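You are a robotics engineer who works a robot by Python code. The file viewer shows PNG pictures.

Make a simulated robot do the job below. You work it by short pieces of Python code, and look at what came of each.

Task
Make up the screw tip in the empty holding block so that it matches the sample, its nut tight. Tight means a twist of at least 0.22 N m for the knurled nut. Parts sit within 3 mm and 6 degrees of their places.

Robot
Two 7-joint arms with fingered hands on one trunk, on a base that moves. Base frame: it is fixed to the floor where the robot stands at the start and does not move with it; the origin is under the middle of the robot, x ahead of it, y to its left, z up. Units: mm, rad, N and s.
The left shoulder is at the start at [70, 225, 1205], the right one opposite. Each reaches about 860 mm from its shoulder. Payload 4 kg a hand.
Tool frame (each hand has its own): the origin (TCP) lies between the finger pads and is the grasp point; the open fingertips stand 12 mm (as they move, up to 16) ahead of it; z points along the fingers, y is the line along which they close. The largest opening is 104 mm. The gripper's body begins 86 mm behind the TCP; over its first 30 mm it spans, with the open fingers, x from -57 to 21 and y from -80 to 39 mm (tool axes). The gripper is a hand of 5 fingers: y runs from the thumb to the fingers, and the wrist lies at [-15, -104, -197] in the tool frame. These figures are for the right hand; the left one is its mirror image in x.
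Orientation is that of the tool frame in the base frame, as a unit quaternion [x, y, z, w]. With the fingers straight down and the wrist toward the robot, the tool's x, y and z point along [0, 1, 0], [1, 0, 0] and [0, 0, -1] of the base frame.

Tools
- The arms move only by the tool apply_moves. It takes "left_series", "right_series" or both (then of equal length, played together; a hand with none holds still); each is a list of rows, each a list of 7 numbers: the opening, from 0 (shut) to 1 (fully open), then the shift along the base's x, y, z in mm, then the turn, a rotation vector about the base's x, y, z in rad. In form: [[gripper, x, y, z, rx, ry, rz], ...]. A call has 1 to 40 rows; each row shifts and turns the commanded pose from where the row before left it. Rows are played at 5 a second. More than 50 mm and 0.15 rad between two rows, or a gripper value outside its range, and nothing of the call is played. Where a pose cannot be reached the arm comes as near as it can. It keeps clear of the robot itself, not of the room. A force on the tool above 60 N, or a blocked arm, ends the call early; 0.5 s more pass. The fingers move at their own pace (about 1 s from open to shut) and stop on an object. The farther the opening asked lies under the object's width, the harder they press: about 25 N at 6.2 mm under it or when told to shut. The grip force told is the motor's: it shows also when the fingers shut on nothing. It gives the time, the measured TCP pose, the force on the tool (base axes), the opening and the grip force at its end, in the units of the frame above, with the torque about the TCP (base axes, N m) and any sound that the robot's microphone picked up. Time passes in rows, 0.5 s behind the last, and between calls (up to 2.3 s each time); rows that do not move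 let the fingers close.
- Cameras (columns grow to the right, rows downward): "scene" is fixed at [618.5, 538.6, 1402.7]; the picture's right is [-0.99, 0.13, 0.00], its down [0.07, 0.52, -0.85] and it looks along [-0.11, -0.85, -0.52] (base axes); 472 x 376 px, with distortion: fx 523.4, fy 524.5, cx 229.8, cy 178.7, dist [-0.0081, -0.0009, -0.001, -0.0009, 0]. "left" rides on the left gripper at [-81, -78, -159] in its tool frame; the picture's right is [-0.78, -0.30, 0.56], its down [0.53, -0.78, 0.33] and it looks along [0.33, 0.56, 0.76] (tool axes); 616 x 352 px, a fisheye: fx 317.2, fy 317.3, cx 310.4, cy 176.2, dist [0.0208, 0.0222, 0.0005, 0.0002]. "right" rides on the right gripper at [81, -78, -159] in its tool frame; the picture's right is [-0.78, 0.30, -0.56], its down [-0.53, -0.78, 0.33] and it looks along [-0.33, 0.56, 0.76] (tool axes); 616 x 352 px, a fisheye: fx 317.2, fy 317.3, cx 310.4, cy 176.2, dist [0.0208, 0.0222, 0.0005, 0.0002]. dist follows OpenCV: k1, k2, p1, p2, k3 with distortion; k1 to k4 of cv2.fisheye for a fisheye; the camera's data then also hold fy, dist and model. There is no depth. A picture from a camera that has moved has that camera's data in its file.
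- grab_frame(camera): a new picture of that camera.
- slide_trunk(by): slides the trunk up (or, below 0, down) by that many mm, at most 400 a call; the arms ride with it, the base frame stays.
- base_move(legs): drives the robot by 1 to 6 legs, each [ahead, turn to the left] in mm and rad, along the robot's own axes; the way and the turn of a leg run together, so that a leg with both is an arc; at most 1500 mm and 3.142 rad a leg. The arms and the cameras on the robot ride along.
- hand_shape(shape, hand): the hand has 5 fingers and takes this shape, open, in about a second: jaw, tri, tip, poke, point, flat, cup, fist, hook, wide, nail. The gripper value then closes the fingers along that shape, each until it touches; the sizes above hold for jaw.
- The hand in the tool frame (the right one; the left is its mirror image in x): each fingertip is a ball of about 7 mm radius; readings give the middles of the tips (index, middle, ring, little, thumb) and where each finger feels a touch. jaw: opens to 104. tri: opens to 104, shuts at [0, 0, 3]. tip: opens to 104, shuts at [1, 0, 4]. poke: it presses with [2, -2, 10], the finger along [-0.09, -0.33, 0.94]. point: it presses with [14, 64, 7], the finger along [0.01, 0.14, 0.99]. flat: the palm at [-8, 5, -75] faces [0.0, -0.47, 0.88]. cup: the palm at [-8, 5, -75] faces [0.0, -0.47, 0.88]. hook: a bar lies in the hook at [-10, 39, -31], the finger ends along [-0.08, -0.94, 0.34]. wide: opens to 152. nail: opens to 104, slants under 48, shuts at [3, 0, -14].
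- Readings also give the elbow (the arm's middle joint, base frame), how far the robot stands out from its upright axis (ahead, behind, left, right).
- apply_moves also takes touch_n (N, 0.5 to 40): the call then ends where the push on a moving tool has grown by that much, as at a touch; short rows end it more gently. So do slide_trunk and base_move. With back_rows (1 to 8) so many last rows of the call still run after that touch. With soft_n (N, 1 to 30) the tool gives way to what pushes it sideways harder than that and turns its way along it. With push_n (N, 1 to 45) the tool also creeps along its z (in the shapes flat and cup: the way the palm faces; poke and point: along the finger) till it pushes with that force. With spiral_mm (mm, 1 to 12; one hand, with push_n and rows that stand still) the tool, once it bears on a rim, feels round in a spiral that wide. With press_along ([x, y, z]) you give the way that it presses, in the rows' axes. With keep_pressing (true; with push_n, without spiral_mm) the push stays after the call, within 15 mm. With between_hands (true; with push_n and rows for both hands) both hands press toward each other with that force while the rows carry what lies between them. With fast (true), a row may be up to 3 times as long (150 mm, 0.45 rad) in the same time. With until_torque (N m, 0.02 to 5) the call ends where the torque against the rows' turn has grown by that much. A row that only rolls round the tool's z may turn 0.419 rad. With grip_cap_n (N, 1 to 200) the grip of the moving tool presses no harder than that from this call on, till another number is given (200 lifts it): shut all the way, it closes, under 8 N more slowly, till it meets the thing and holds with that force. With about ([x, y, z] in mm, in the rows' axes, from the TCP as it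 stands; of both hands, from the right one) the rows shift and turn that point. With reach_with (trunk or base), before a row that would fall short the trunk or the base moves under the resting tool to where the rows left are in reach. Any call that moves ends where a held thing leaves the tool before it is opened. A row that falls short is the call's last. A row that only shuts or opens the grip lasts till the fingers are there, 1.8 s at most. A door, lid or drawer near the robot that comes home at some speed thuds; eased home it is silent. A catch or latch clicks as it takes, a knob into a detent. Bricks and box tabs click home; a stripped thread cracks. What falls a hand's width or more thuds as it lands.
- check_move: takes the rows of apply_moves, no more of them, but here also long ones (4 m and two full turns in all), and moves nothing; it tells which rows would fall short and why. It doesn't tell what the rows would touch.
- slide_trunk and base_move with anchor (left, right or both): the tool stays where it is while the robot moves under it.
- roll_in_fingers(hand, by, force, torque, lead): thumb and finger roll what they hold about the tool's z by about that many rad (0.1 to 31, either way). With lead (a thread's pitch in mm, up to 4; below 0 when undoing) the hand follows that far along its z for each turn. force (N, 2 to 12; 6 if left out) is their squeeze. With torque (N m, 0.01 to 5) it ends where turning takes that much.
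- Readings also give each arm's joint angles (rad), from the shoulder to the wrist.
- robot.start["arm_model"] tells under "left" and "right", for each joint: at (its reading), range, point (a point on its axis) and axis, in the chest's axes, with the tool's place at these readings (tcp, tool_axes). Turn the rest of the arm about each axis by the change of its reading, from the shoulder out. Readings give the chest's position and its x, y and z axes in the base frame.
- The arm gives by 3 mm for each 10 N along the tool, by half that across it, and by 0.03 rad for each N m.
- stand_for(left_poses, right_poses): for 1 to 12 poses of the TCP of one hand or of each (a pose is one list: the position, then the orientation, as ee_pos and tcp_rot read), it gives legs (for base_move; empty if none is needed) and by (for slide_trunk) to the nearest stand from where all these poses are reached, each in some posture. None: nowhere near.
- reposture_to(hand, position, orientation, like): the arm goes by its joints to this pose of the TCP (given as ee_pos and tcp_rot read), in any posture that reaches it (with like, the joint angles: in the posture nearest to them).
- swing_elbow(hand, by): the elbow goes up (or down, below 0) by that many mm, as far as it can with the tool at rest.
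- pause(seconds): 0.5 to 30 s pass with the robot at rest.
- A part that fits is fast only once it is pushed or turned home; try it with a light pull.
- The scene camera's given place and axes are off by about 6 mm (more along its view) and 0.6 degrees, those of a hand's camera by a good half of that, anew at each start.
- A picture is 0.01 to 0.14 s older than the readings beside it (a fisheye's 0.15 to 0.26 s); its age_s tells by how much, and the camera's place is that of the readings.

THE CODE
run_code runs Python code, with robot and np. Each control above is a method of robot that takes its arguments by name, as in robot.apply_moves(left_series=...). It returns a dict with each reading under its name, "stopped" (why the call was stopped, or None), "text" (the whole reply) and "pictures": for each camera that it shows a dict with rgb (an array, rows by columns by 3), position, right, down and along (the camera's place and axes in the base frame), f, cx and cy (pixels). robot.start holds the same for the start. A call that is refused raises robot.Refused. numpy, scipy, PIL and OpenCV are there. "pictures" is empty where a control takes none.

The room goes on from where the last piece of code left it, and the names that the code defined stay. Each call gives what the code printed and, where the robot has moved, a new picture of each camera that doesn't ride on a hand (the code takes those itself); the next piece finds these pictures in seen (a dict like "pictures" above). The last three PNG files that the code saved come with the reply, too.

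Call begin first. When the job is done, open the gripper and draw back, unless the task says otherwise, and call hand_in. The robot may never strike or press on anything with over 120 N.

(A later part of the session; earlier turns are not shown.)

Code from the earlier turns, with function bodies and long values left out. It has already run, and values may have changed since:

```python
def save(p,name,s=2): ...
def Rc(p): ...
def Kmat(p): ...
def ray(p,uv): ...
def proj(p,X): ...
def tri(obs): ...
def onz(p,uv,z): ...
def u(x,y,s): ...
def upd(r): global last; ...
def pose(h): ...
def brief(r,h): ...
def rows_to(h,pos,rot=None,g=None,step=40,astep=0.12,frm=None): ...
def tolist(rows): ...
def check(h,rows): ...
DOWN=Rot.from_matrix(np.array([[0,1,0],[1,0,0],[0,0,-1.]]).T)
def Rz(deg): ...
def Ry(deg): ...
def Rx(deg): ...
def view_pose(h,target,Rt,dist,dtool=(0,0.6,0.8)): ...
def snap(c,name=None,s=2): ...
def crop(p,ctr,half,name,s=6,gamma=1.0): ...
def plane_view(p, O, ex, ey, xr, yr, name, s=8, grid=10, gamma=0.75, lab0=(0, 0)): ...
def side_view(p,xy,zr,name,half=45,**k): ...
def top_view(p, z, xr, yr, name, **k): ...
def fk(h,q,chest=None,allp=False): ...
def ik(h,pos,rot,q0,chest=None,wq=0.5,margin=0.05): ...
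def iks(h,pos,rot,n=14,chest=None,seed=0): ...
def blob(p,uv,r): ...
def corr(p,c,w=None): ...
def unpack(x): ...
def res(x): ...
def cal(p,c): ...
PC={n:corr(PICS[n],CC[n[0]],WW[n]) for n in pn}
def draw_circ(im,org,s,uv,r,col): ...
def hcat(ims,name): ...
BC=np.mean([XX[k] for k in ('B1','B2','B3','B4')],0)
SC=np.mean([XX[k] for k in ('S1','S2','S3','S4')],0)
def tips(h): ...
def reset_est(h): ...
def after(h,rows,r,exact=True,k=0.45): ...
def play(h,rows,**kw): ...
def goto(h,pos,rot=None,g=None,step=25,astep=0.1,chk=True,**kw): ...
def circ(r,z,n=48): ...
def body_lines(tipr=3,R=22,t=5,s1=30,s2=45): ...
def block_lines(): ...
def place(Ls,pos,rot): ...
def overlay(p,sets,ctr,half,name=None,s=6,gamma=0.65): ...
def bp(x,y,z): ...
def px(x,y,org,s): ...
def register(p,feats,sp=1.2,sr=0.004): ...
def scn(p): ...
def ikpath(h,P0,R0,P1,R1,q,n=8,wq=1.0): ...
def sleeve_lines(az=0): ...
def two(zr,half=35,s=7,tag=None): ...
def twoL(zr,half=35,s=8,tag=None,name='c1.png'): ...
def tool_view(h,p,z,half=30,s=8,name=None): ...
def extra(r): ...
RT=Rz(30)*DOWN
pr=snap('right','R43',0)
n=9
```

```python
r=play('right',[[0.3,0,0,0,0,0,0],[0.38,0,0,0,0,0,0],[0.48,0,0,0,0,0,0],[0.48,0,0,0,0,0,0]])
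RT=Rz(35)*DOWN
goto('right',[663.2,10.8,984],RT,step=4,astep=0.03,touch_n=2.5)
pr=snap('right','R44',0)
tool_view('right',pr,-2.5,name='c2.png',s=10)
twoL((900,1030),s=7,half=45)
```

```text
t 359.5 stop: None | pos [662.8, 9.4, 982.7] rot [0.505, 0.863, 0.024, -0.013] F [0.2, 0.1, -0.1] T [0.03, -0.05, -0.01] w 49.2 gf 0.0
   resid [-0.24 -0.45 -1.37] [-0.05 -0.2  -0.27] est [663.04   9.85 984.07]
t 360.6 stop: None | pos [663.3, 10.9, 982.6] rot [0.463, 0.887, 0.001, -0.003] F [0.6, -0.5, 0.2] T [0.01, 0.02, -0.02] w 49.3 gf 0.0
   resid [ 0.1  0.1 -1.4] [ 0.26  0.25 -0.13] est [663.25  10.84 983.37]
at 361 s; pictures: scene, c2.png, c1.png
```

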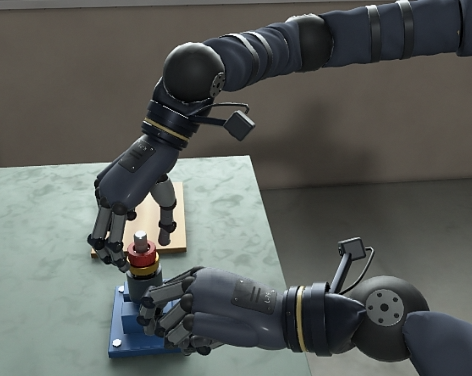

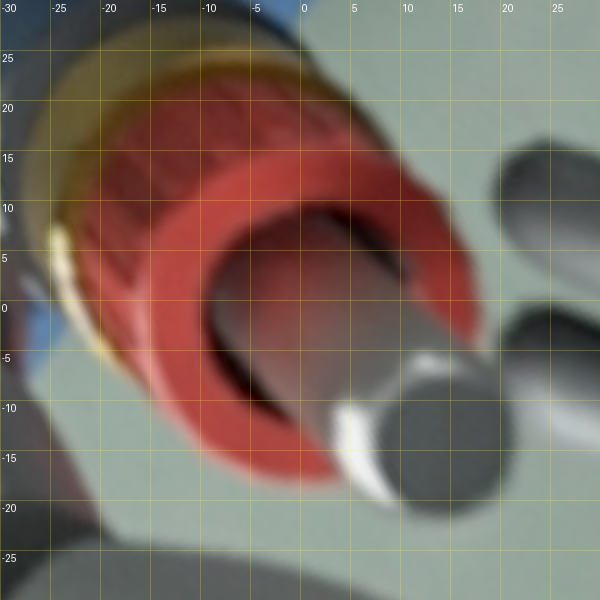

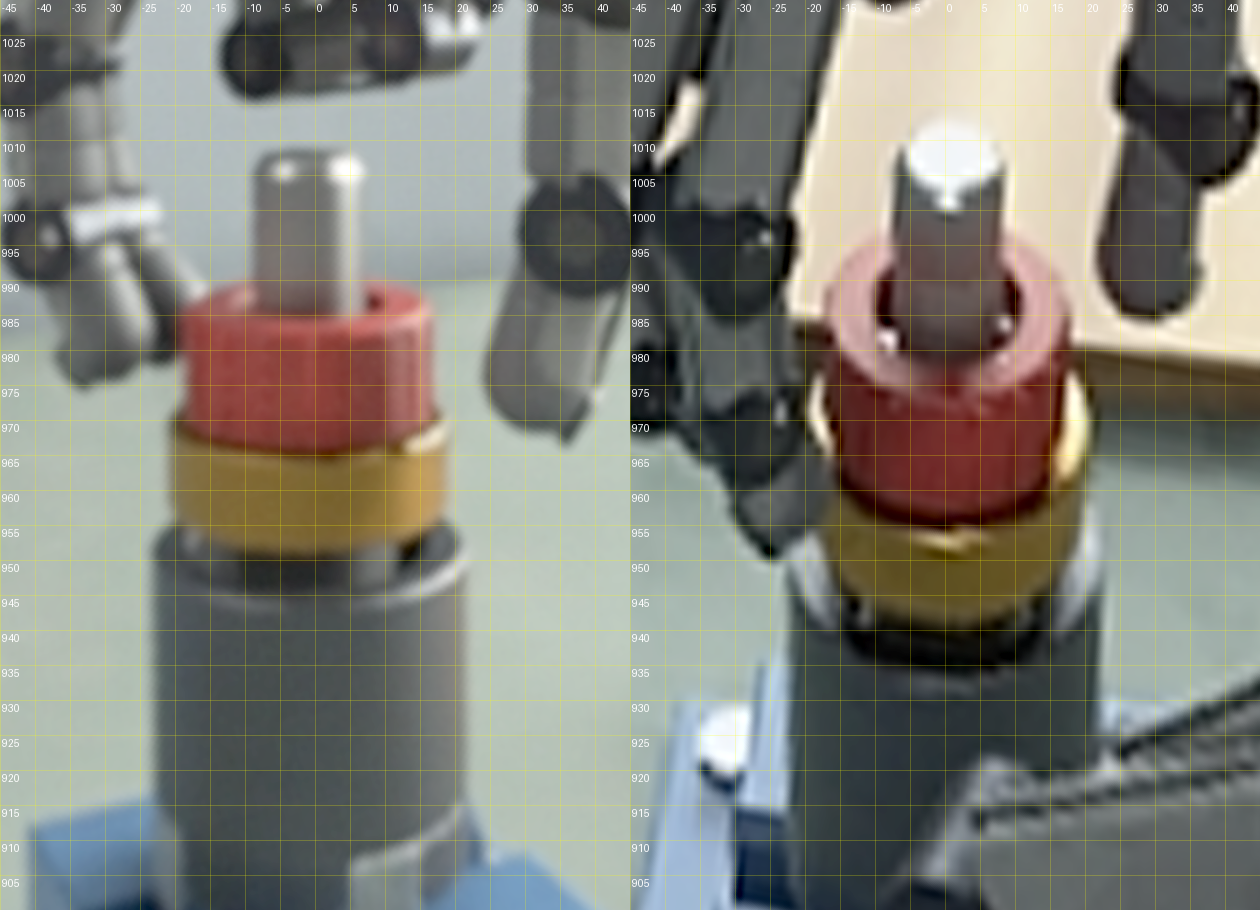

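```python
r=play('right',[[0.42,0.4,0,0.8,0,0,0],[0.40,0,0,0,0,0,0]])
r=play('right',[[0,0,0,0,0,0,0]]*4,grip_cap_n=25)
def meanFT(n=6):
    F=[];T=[]
    for i in range(n):
        r=upd(robot.grab_frame(camera='right')); F.append(r['right_force']); T.append(r['right_torque'])
    print('   mean F',np.mean(F,0),'T',np.mean(T,0).round(3),'sdTz',np.std(T,0)[2].round(3)); return np.mean(F,0),np.mean(T,0)
meanFT()
for i in range(3):
    r=play('right',[[0,0,0,0,0,0,-0.02]]*3+[[0,0,0,0,0,0,0]],until_torque=0.25)
    F,T=meanFT()
    if T[2]>0.2: break
print(r['right_fingertips'])
twoL((900,1030),s=7,half=45)
```

```text
t 361.8 stop: None | pos [664.0, 10.0, 983.6] rot [0.463, 0.886, 0.0, -0.001] F [-1.0, 0.3, 0.8] T [0.03, -0.01, 0.02] w 42.0 gf 0.1
   resid [ 0.35 -0.84 -0.57] [-0.06 -0.01 -0.12] est [663.8   10.46 983.91]
t 363.5 stop: None | pos [664.1, 9.9, 983.8] rot [0.461, 0.887, 0.0, -0.002] F [-0.5, 0.7, -0.2] T [-0.01, -0.01, -0.03] w 26.5 gf 17.9
    right_touch [[6.7, 16.3, 3.8], [-6.3, 16.8, 3.2], None, None, [0.6, -16.5, 2.9]]
   resid [ 0.3  -0.56 -0.11] [0.02 0.1  0.19] est [663.8   10.46 983.91]
Traceback (most recent call last):
  File "code72", line 9, in <module>
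    meanFT()
    ~~~~~~^^
  File "code72", line 7, in meanFT
    r=upd(robot.grab_frame(camera='right')); F.append(r['right_force']); T.append(r['right_torque'])
                                                      ~^^^^^^^^^^^^^^^
KeyError: 'right_force'
at 363 s; pictures: scene
```

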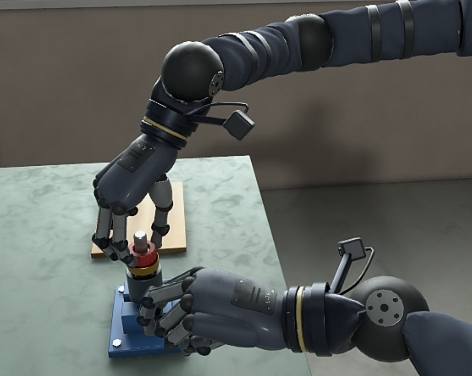

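```python
def meanFT(n=4):
    F=[];T=[]
    for i in range(n):
        r=upd(robot.pause(seconds=0.5)); F.append(r['right_force']); T.append(r['right_torque'])
    print('   mean F',np.mean(F,0),'T',np.mean(T,0).round(3),'Tz',np.array(T)[:,2],'gf',r['right_grasp_force']); return np.mean(F,0),np.mean(T,0)
meanFT()
for i in range(3):
    r=play('right',[[0,0,0,0,0,0,-0.02]]*3+[[0,0,0,0,0,0,0]],until_torque=0.25)
    F,T=meanFT(3)
    if abs(T[2])>0.18: break
print(r['right_fingertips'])
twoL((900,1030),s=7,half=45)
```

```text
mean F [-0.5  -0.1   0.12] T [ 0.01 -0.01 -0.06] Tz [-0.04 -0.06 -0.05 -0.08] gf 24.7
t 366.4 stop: None | pos [664.1, 11.8, 982.3] rot [0.487, 0.873, 0.001, -0.002] F [1.2, 0.8, 0.1] T [0.05, -0.01, 0.01] w 23.8 gf 25.2
    right_touch [[8.3, 15.3, 4.9], [-6.1, 16.4, 2.9], None, None, [-0.7, -16.1, 2.9]]
   resid [ 0.3   1.34 -1.61] [0.12 0.04 0.24] est [663.94  11.07 983.19]
   mean F [ 0.53 -0.3   0.47] T [ 0.01 -0.03  0.  ] Tz [-0.02 -0.01  0.03] gf 25.4
t 368.8 stop: None | pos [664.2, 11.3, 982.4] rot [0.512, 0.859, 0.003, -0.002] F [0.2, 1.2, 0.8] T [0.01, -0.01, 0.09] w 23.8 gf 24.7
    right_touch [[8.0, 15.4, 4.3], [-5.6, 16.0, 2.9], None, None, [-1.0, -16.5, 2.5]]
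   resid [ 0.26  0.23 -0.79] [ 0.26 -0.09  0.29] est [664.06  11.17 982.83]
   mean F [0.17 1.5  0.53] T [ 0.05 -0.02  0.08] Tz [0.08 0.08 0.08] gf 24.3
t 371.2 stop: None | pos [662.8, 10.7, 984.2] rot [0.536, 0.844, 0.0, -0.001] F [2.5, 1.3, -0.6] T [0.07, -0.05, 0.15] w 22.8 gf 25.1
    right_touch [[7.7, 16.1, 4.0], [-5.9, 15.5, 3.9], None, None, [-0.8, -16.6, 3.3]]
   resid [-1.26 -0.47  1.37] [-0.21  0.04  0.35] est [663.49  10.96 983.45]
   mean F [ 1.03  1.17 -0.03] T [ 0.07 -0.04  0.18] Tz [0.16 0.19 0.2 ] gf 24.7
[[9.8, 18.8, 3.8], [-8.6, 20.4, 3.0], [-24.3, -3.8, -66.5], [-37.8, -6.1, -69.7], [-1.4, -21.4, 2.9]]
at 373 s; pictures: scene, c1.png
```

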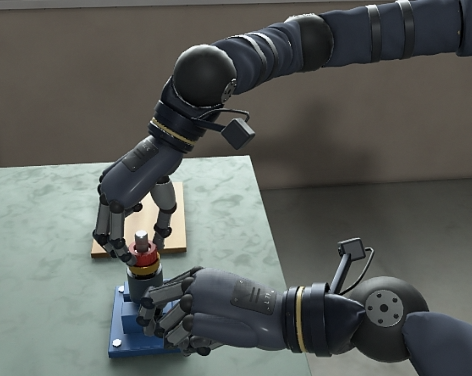

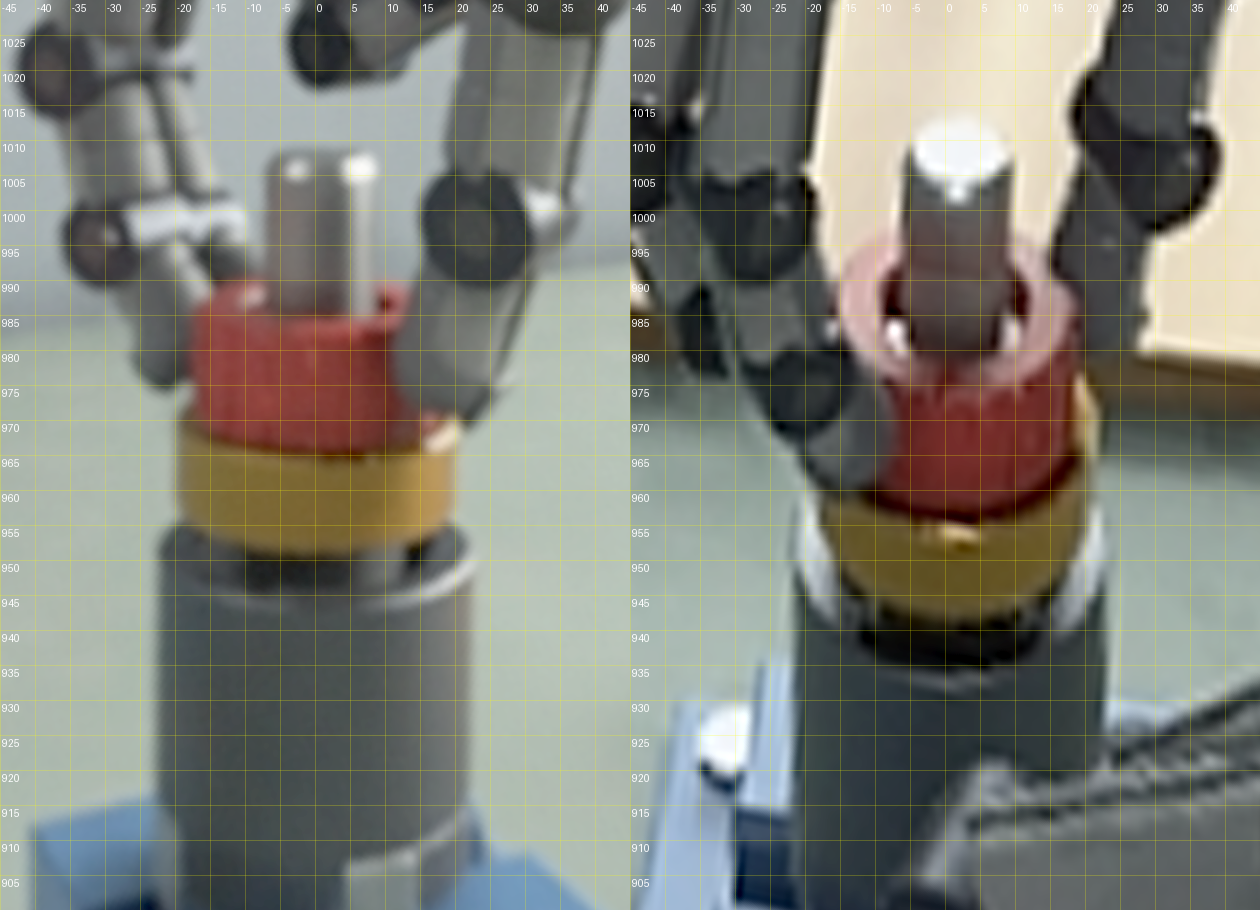

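```python
for i in range(7):
    r=play('right',[[0,0,0,0,0,0,-0.02]]*2+[[0,0,0,0,0,0,0]],until_torque=0.2)
    F,T=meanFT(3)
    if T[2]>0.31 or np.linalg.norm(F)>8: break
extra(r)
twoL((900,1030),s=7,half=45)
```

```text
t 374.4 stop: None | pos [662.6, 11.5, 984.2] rot [0.552, 0.834, 0.0, -0.001] F [0.5, -1.6, -1.6] T [0.01, 0.0, 0.27] w 23.1 gf 25.6
    right_touch [[7.0, 15.8, 4.0], [-6.5, 15.7, 3.0], None, None, [0.0, -15.4, 3.2]]
   resid [-0.89  0.54  0.75] [-0.12  0.03  0.32] est [663.09  11.2  983.79]
   mean F [ 0.43 -0.4  -0.53] T [0.02 0.   0.24] Tz [0.23 0.24 0.24] gf 25.5
t 377.0 stop: None | pos [662.4, 12.0, 984.2] rot [0.57, 0.822, 0.001, -0.001] F [0.9, -0.6, 0.2] T [-0.01, -0.02, 0.24] w 23.1 gf 25.3
    right_touch [[8.4, 16.1, 3.4], [-6.1, 15.5, 4.1], None, None, [1.6, -16.4, 2.8]]
   resid [-0.69  0.8   0.41] [ 0.03 -0.05 -0.01] est [662.78  11.56 983.97]
   mean F [ 1.2  -0.03 -0.07] T [-0.   -0.01  0.25] Tz [0.25 0.24 0.27] gf 24.5
t 379.2 stop: None | pos [662.4, 12.8, 983.1] rot [0.586, 0.81, 0.0, -0.004] F [-0.8, -0.5, -1.5] T [0.0, 0.01, 0.29] w 23.1 gf 24.9
    right_touch [[6.4, 16.8, 3.8], [-6.0, 16.1, 2.6], None, None, [0.3, -16.7, 2.5]]
   resid [-0.38  1.24 -0.87] [ 0.12  0.32 -0.  ] est [662.61  12.12 983.58]
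   mean F [-0.27  0.37 -3.03] T [0.02 0.01 0.3 ] Tz [0.31 0.28 0.31] gf 25.3
t 381.5 stop: None | pos [662.6, 11.3, 983.9] rot [0.601, 0.799, 0.001, -0.005] F [-0.9, 1.1, -2.9] T [0.02, 0.0, 0.31] w 22.9 gf 24.7
    right_touch [[6.3, 16.1, 4.6], [-5.3, 15.5, 2.9], None, None, [-0.1, -15.9, 2.5]]
   resid [-0.01 -0.82  0.32] [0.23 0.2  0.16] est [662.6   11.75 983.72]
   mean F [-0.27  0.83 -2.7 ] T [0.04 0.02 0.31] Tz [0.31 0.3  0.31] gf 25.0
t 383.9 stop: None | pos [662.4, 11.9, 983.7] rot [0.618, 0.786, 0.0, 0.0] F [-0.5, 1.2, -1.0] T [0.01, 0.02, 0.36] w 22.9 gf 24.7
    right_touch [[5.3, 15.8, 3.9], [-6.9, 15.5, 2.0], None, None, [-0.6, -16.3, 2.7]]
   resid [-0.2   0.15 -0.02] [-0.32 -0.26 -0.07] est [662.51  11.82 983.71]
   mean F [-0.27  0.53 -0.6 ] T [0.02 0.01 0.34] Tz [0.36 0.32 0.34] gf 25.4
time: 383.9
right_ee_pos: [662.4, 11.9, 983.7]
right_tcp_rot: [0.618, 0.786, 0.0, 0.0]
right_force: [-0.5, 1.2, -1.0]
right_torque: [0.01, 0.02, 0.36]
right_grip_width: 22.9
right_grasp_force: 24.7
right_shape: tri
right_fingertips: [[8.5, 19.2, 4.3], [-8.5, 19.2, 2.4], [-24.3, -3.8, -66.5], [-37.8, -6.1, -69.7], [-1.2, -21.5, 2.7]]
right_touch: [[5.3, 15.8, 3.9], [-6.9, 15.5, 2.0], -, -, [-0.6, -16.3, 2.7]]
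right_joint angles: [1.396, 0.23, -1.328, 1.306, 0.883, -1.267, 0.838]
right_elbow: [392.6, -279.0, 1142.1]
right joints allow a turn about the tool's z of: [1.396, -1.396]
at 385 s; pictures: scene, c1.png
```

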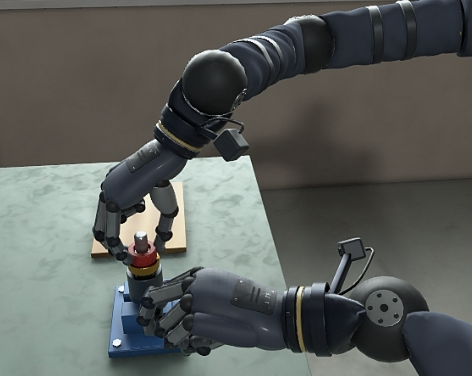

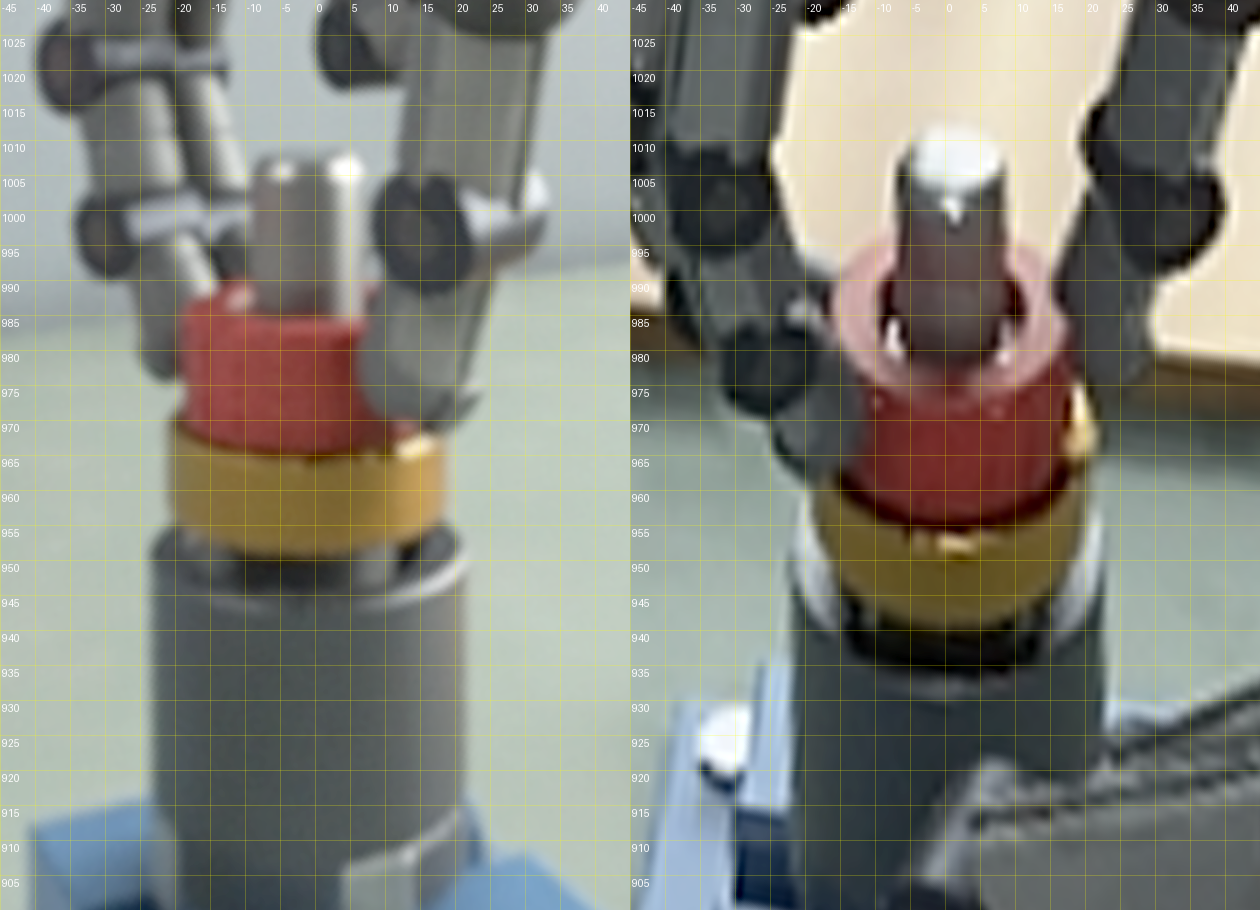

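```python
for i in range(3):
    r=play('right',[[0,0,0,0,0,0,0.015]]*2+[[0,0,0,0,0,0,0]])
    F,T=meanFT(2)
    if T[2]<0.17: break
r=play('right',[[0.2,0,0,0,0,0,0],[0.27,0,0,0,0,0,0],[0.34,0,0,0,0,0,0],[0.44,0,0,0,0,0,0],[0.56,0,0,0,0,0,0],[0.56,0,0,0,0,0,0]])
r=play('right',[[0.56,0,0,5,0,0,0]]*12,touch_n=2.5)
twoL((880,1030),s=7,half=45,tag='45')
```

```text
t 386.0 stop: None | pos [662.1, 11.6, 983.7] rot [0.605, 0.797, 0.0, -0.001] F [0.4, 0.2, -0.1] T [0.0, -0.01, 0.26] w 22.9 gf 25.3
    right_touch [[6.5, 16.3, 3.9], [-6.8, 16.2, 4.0], None, None, [0.6, -15.7, 2.8]]
   resid [-0.41 -0.22 -0.01] [-0.1  -0.06  0.19] est [662.33  11.72 983.71]
   mean F [ 1.15  0.45 -0.55] T [ 0.04 -0.01  0.26] Tz [0.26 0.25] gf 25.0
t 387.7 stop: None | pos [662.1, 12.5, 984.3] rot [0.594, 0.804, 0.0, -0.002] F [0.1, 0.4, -0.4] T [0.03, -0.02, 0.25] w 23.1 gf 24.9
    right_touch [[5.3, 15.8, 3.9], [-6.4, 15.7, 3.0], None, None, [-0.2, -16.2, 2.6]]
   resid [-0.23  0.78  0.59] [ 0.01  0.06 -0.13] est [662.22  12.07 983.97]
   mean F [ 0.65 -0.5   0.1 ] T [ 0.01 -0.01  0.21] Tz [0.21 0.21] gf 24.7
t 389.6 stop: None | pos [662.2, 12.4, 984.3] rot [0.583, 0.812, 0.0, -0.002] F [0.6, -0.1, -0.4] T [0.0, -0.01, 0.19] w 23.1 gf 24.7
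    right_touch [[5.5, 16.6, 4.3], [-5.7, 15.1, 4.1], None, None, [1.4, -17.8, 3.6]]
   resid [-0.02  0.33  0.33] [ 0.01  0.03 -0.23] est [662.21  12.22 984.12]
   mean F [ 1.25 -0.65  0.15] T [ 0.03 -0.04  0.17] Tz [0.17 0.18] gf 25.2
t 393.1 stop: None | pos [662.2, 12.9, 984.3] rot [0.585, 0.811, 0.0, -0.001] F [-0.5, 0.8, -0.4] T [0.02, -0.02, 0.0] w 57.5 gf 0.0
   resid [-0.01  0.68  0.18] [-0.06 -0.08 -0.38] est [662.21  12.22 984.12]
t 396.7 stop: None | pos [664.1, 10.3, 1043.2] rot [0.585, 0.811, 0.0, -0.001] F [-0.4, -0.5, 0.3] T [0.0, 0.01, 0.0] w 57.5 gf 0.1
   resid [ 1.89 -1.92 -0.92] [-0.06 -0.08 -0.38] est [ 663.06   11.36 1043.71]
at 397 s; pictures: scene, c1.png
```

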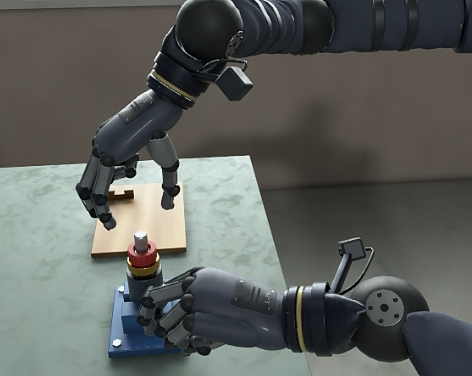

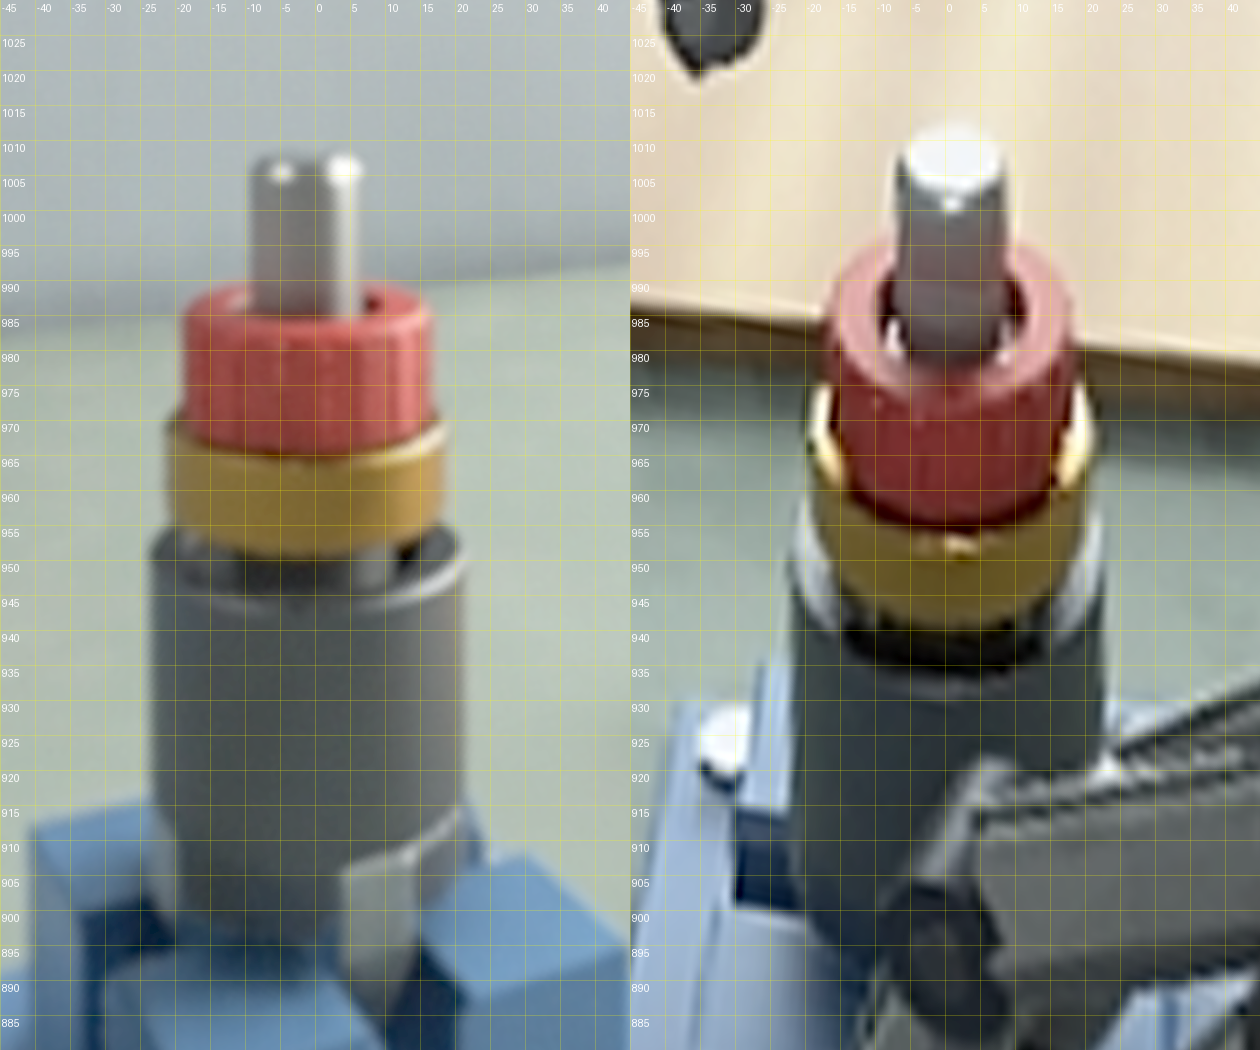

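```python
goto('right',[600,-120,1080],DOWN,step=20)
goto('right',[520,-260,1100],DOWN,g=1.0,step=25)
# same viewpoint relative to the new assembly as picture L3 had to the sample
off=np.array([BC[0]-SC[0],BC[1]-SC[1],0])
goto('left',np.array([783.5,291.3,936.4])+off+[-12,20,6],Ry(-33)*DOWN,step=10,touch_n=3)
pl=snap('left','L46',2)
hcat([side_view(PC['L3'],SC[:2],(870,1015),None,half=35,s=7),side_view(cal(pl,'l'),BC[:2],(870,1015),None,half=35,s=7)],'c1.png')
goto('left',[590,170,1000],Ry(-25)*DOWN,step=12)
goto('left',[500,260,1100],DOWN,g=1.0,step=25)
r=upd(robot.pause(seconds=3))
ps=snap('scene','S47',3)
```

```text
t 398.8 stop: None | pos [600.2, -118.9, 1080.5] rot [0.708, 0.706, 0.001, 0.0] F [-0.6, 0.0, -0.6] T [-0.01, -0.02, 0.0] w 57.4 gf 0.2
   resid [0.2 1.1 0.5] [ 0.08 -0.08 -0.16] est [ 600.09 -119.5  1080.22]
t 400.7 stop: None | pos [518.9, -262.1, 1098.8] rot [0.707, 0.707, 0.001, 0.0] F [0.5, 1.1, 0.5] T [-0.03, 0.01, 0.02] w 96.1 gf 0.0
   resid [-1.1 -2.1 -1.2] [ 0.08 -0.08  0.  ] est [ 519.51 -260.94 1099.46]
t 403.0 stop: None | pos [638.1, 113.7, 941.6] rot [0.677, 0.679, 0.2, 0.2] F [-0.1, 0.5, 0.3] T [0.01, 0.01, 0.01] w 31.3 gf 0.1
   resid [ 2.09 -1.14 -0.8 ] [-0.05  0.13  0.16] est [636.95 114.33 942.04]
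t 406.6 stop: None | pos [590.2, 173.3, 1000.8] rot [0.69, 0.69, 0.153, 0.154] F [1.2, 0.2, -0.5] T [0.01, -0.02, 0.0] w 31.3 gf 0.1
   resid [0.2 3.3 0.8] [-0.08 -0.08 -0.02] est [ 590.09  171.48 1000.36]
t 408.8 stop: None | pos [500.6, 258.6, 1098.0] rot [0.708, 0.706, -0.001, 0.0] F [-0.2, 0.2, 0.0] T [0.01, -0.01, -0.04] w 102.7 gf 0.1
   resid [ 0.6 -1.4 -2. ] [-0.08  0.08 -0.16] est [ 500.27  259.37 1099.1 ]
at 412 s; pictures: scene, L46.png, c1.png, S47.png
```

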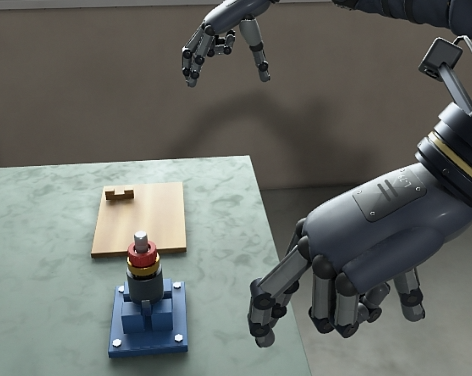

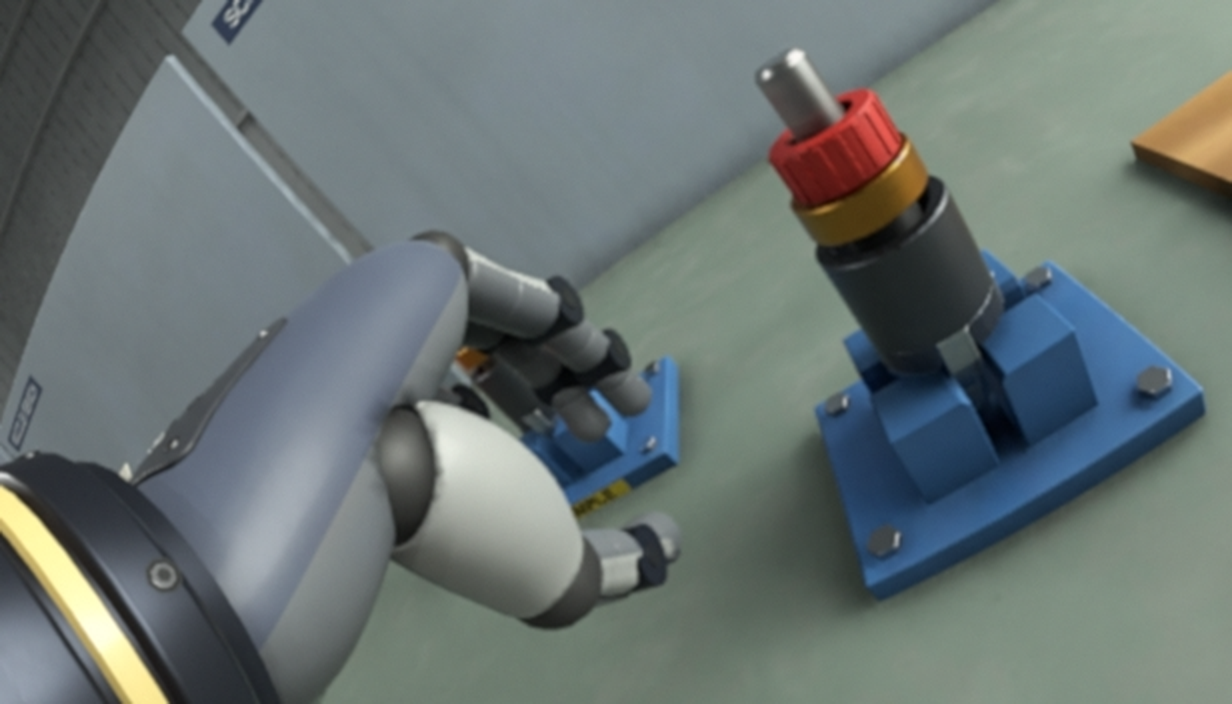

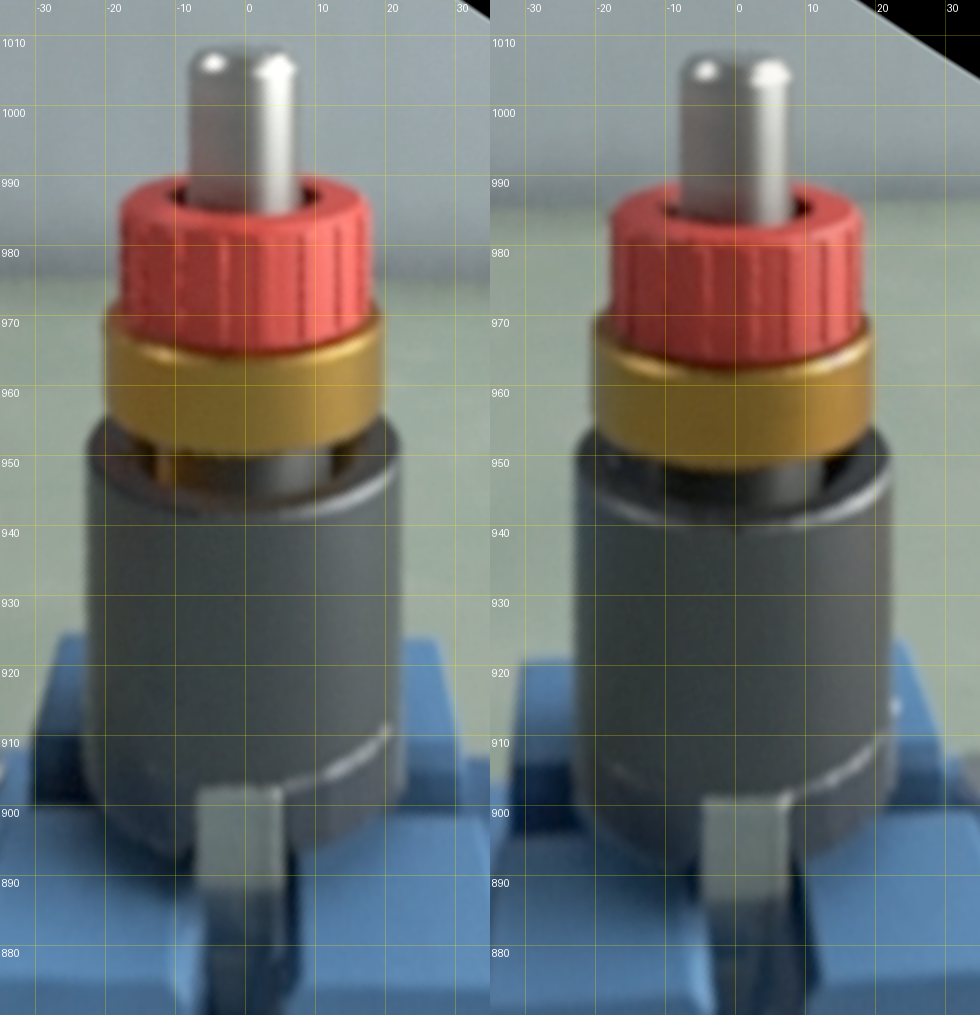

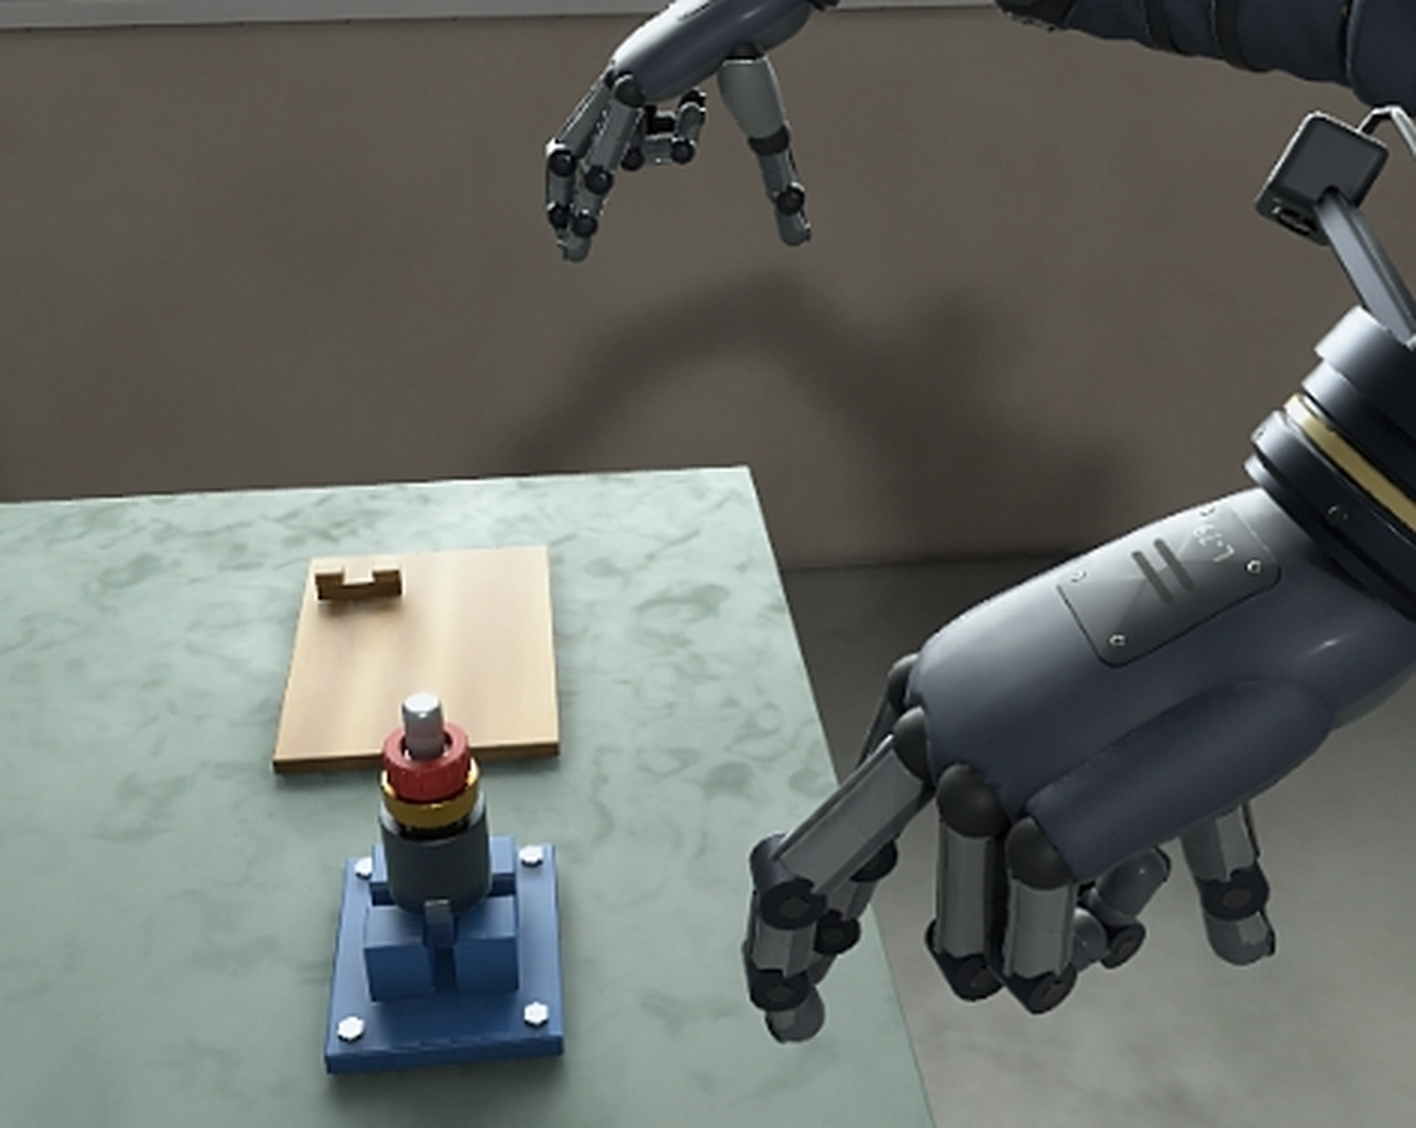

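Request:
hand_in()

```text
Handed in.
```

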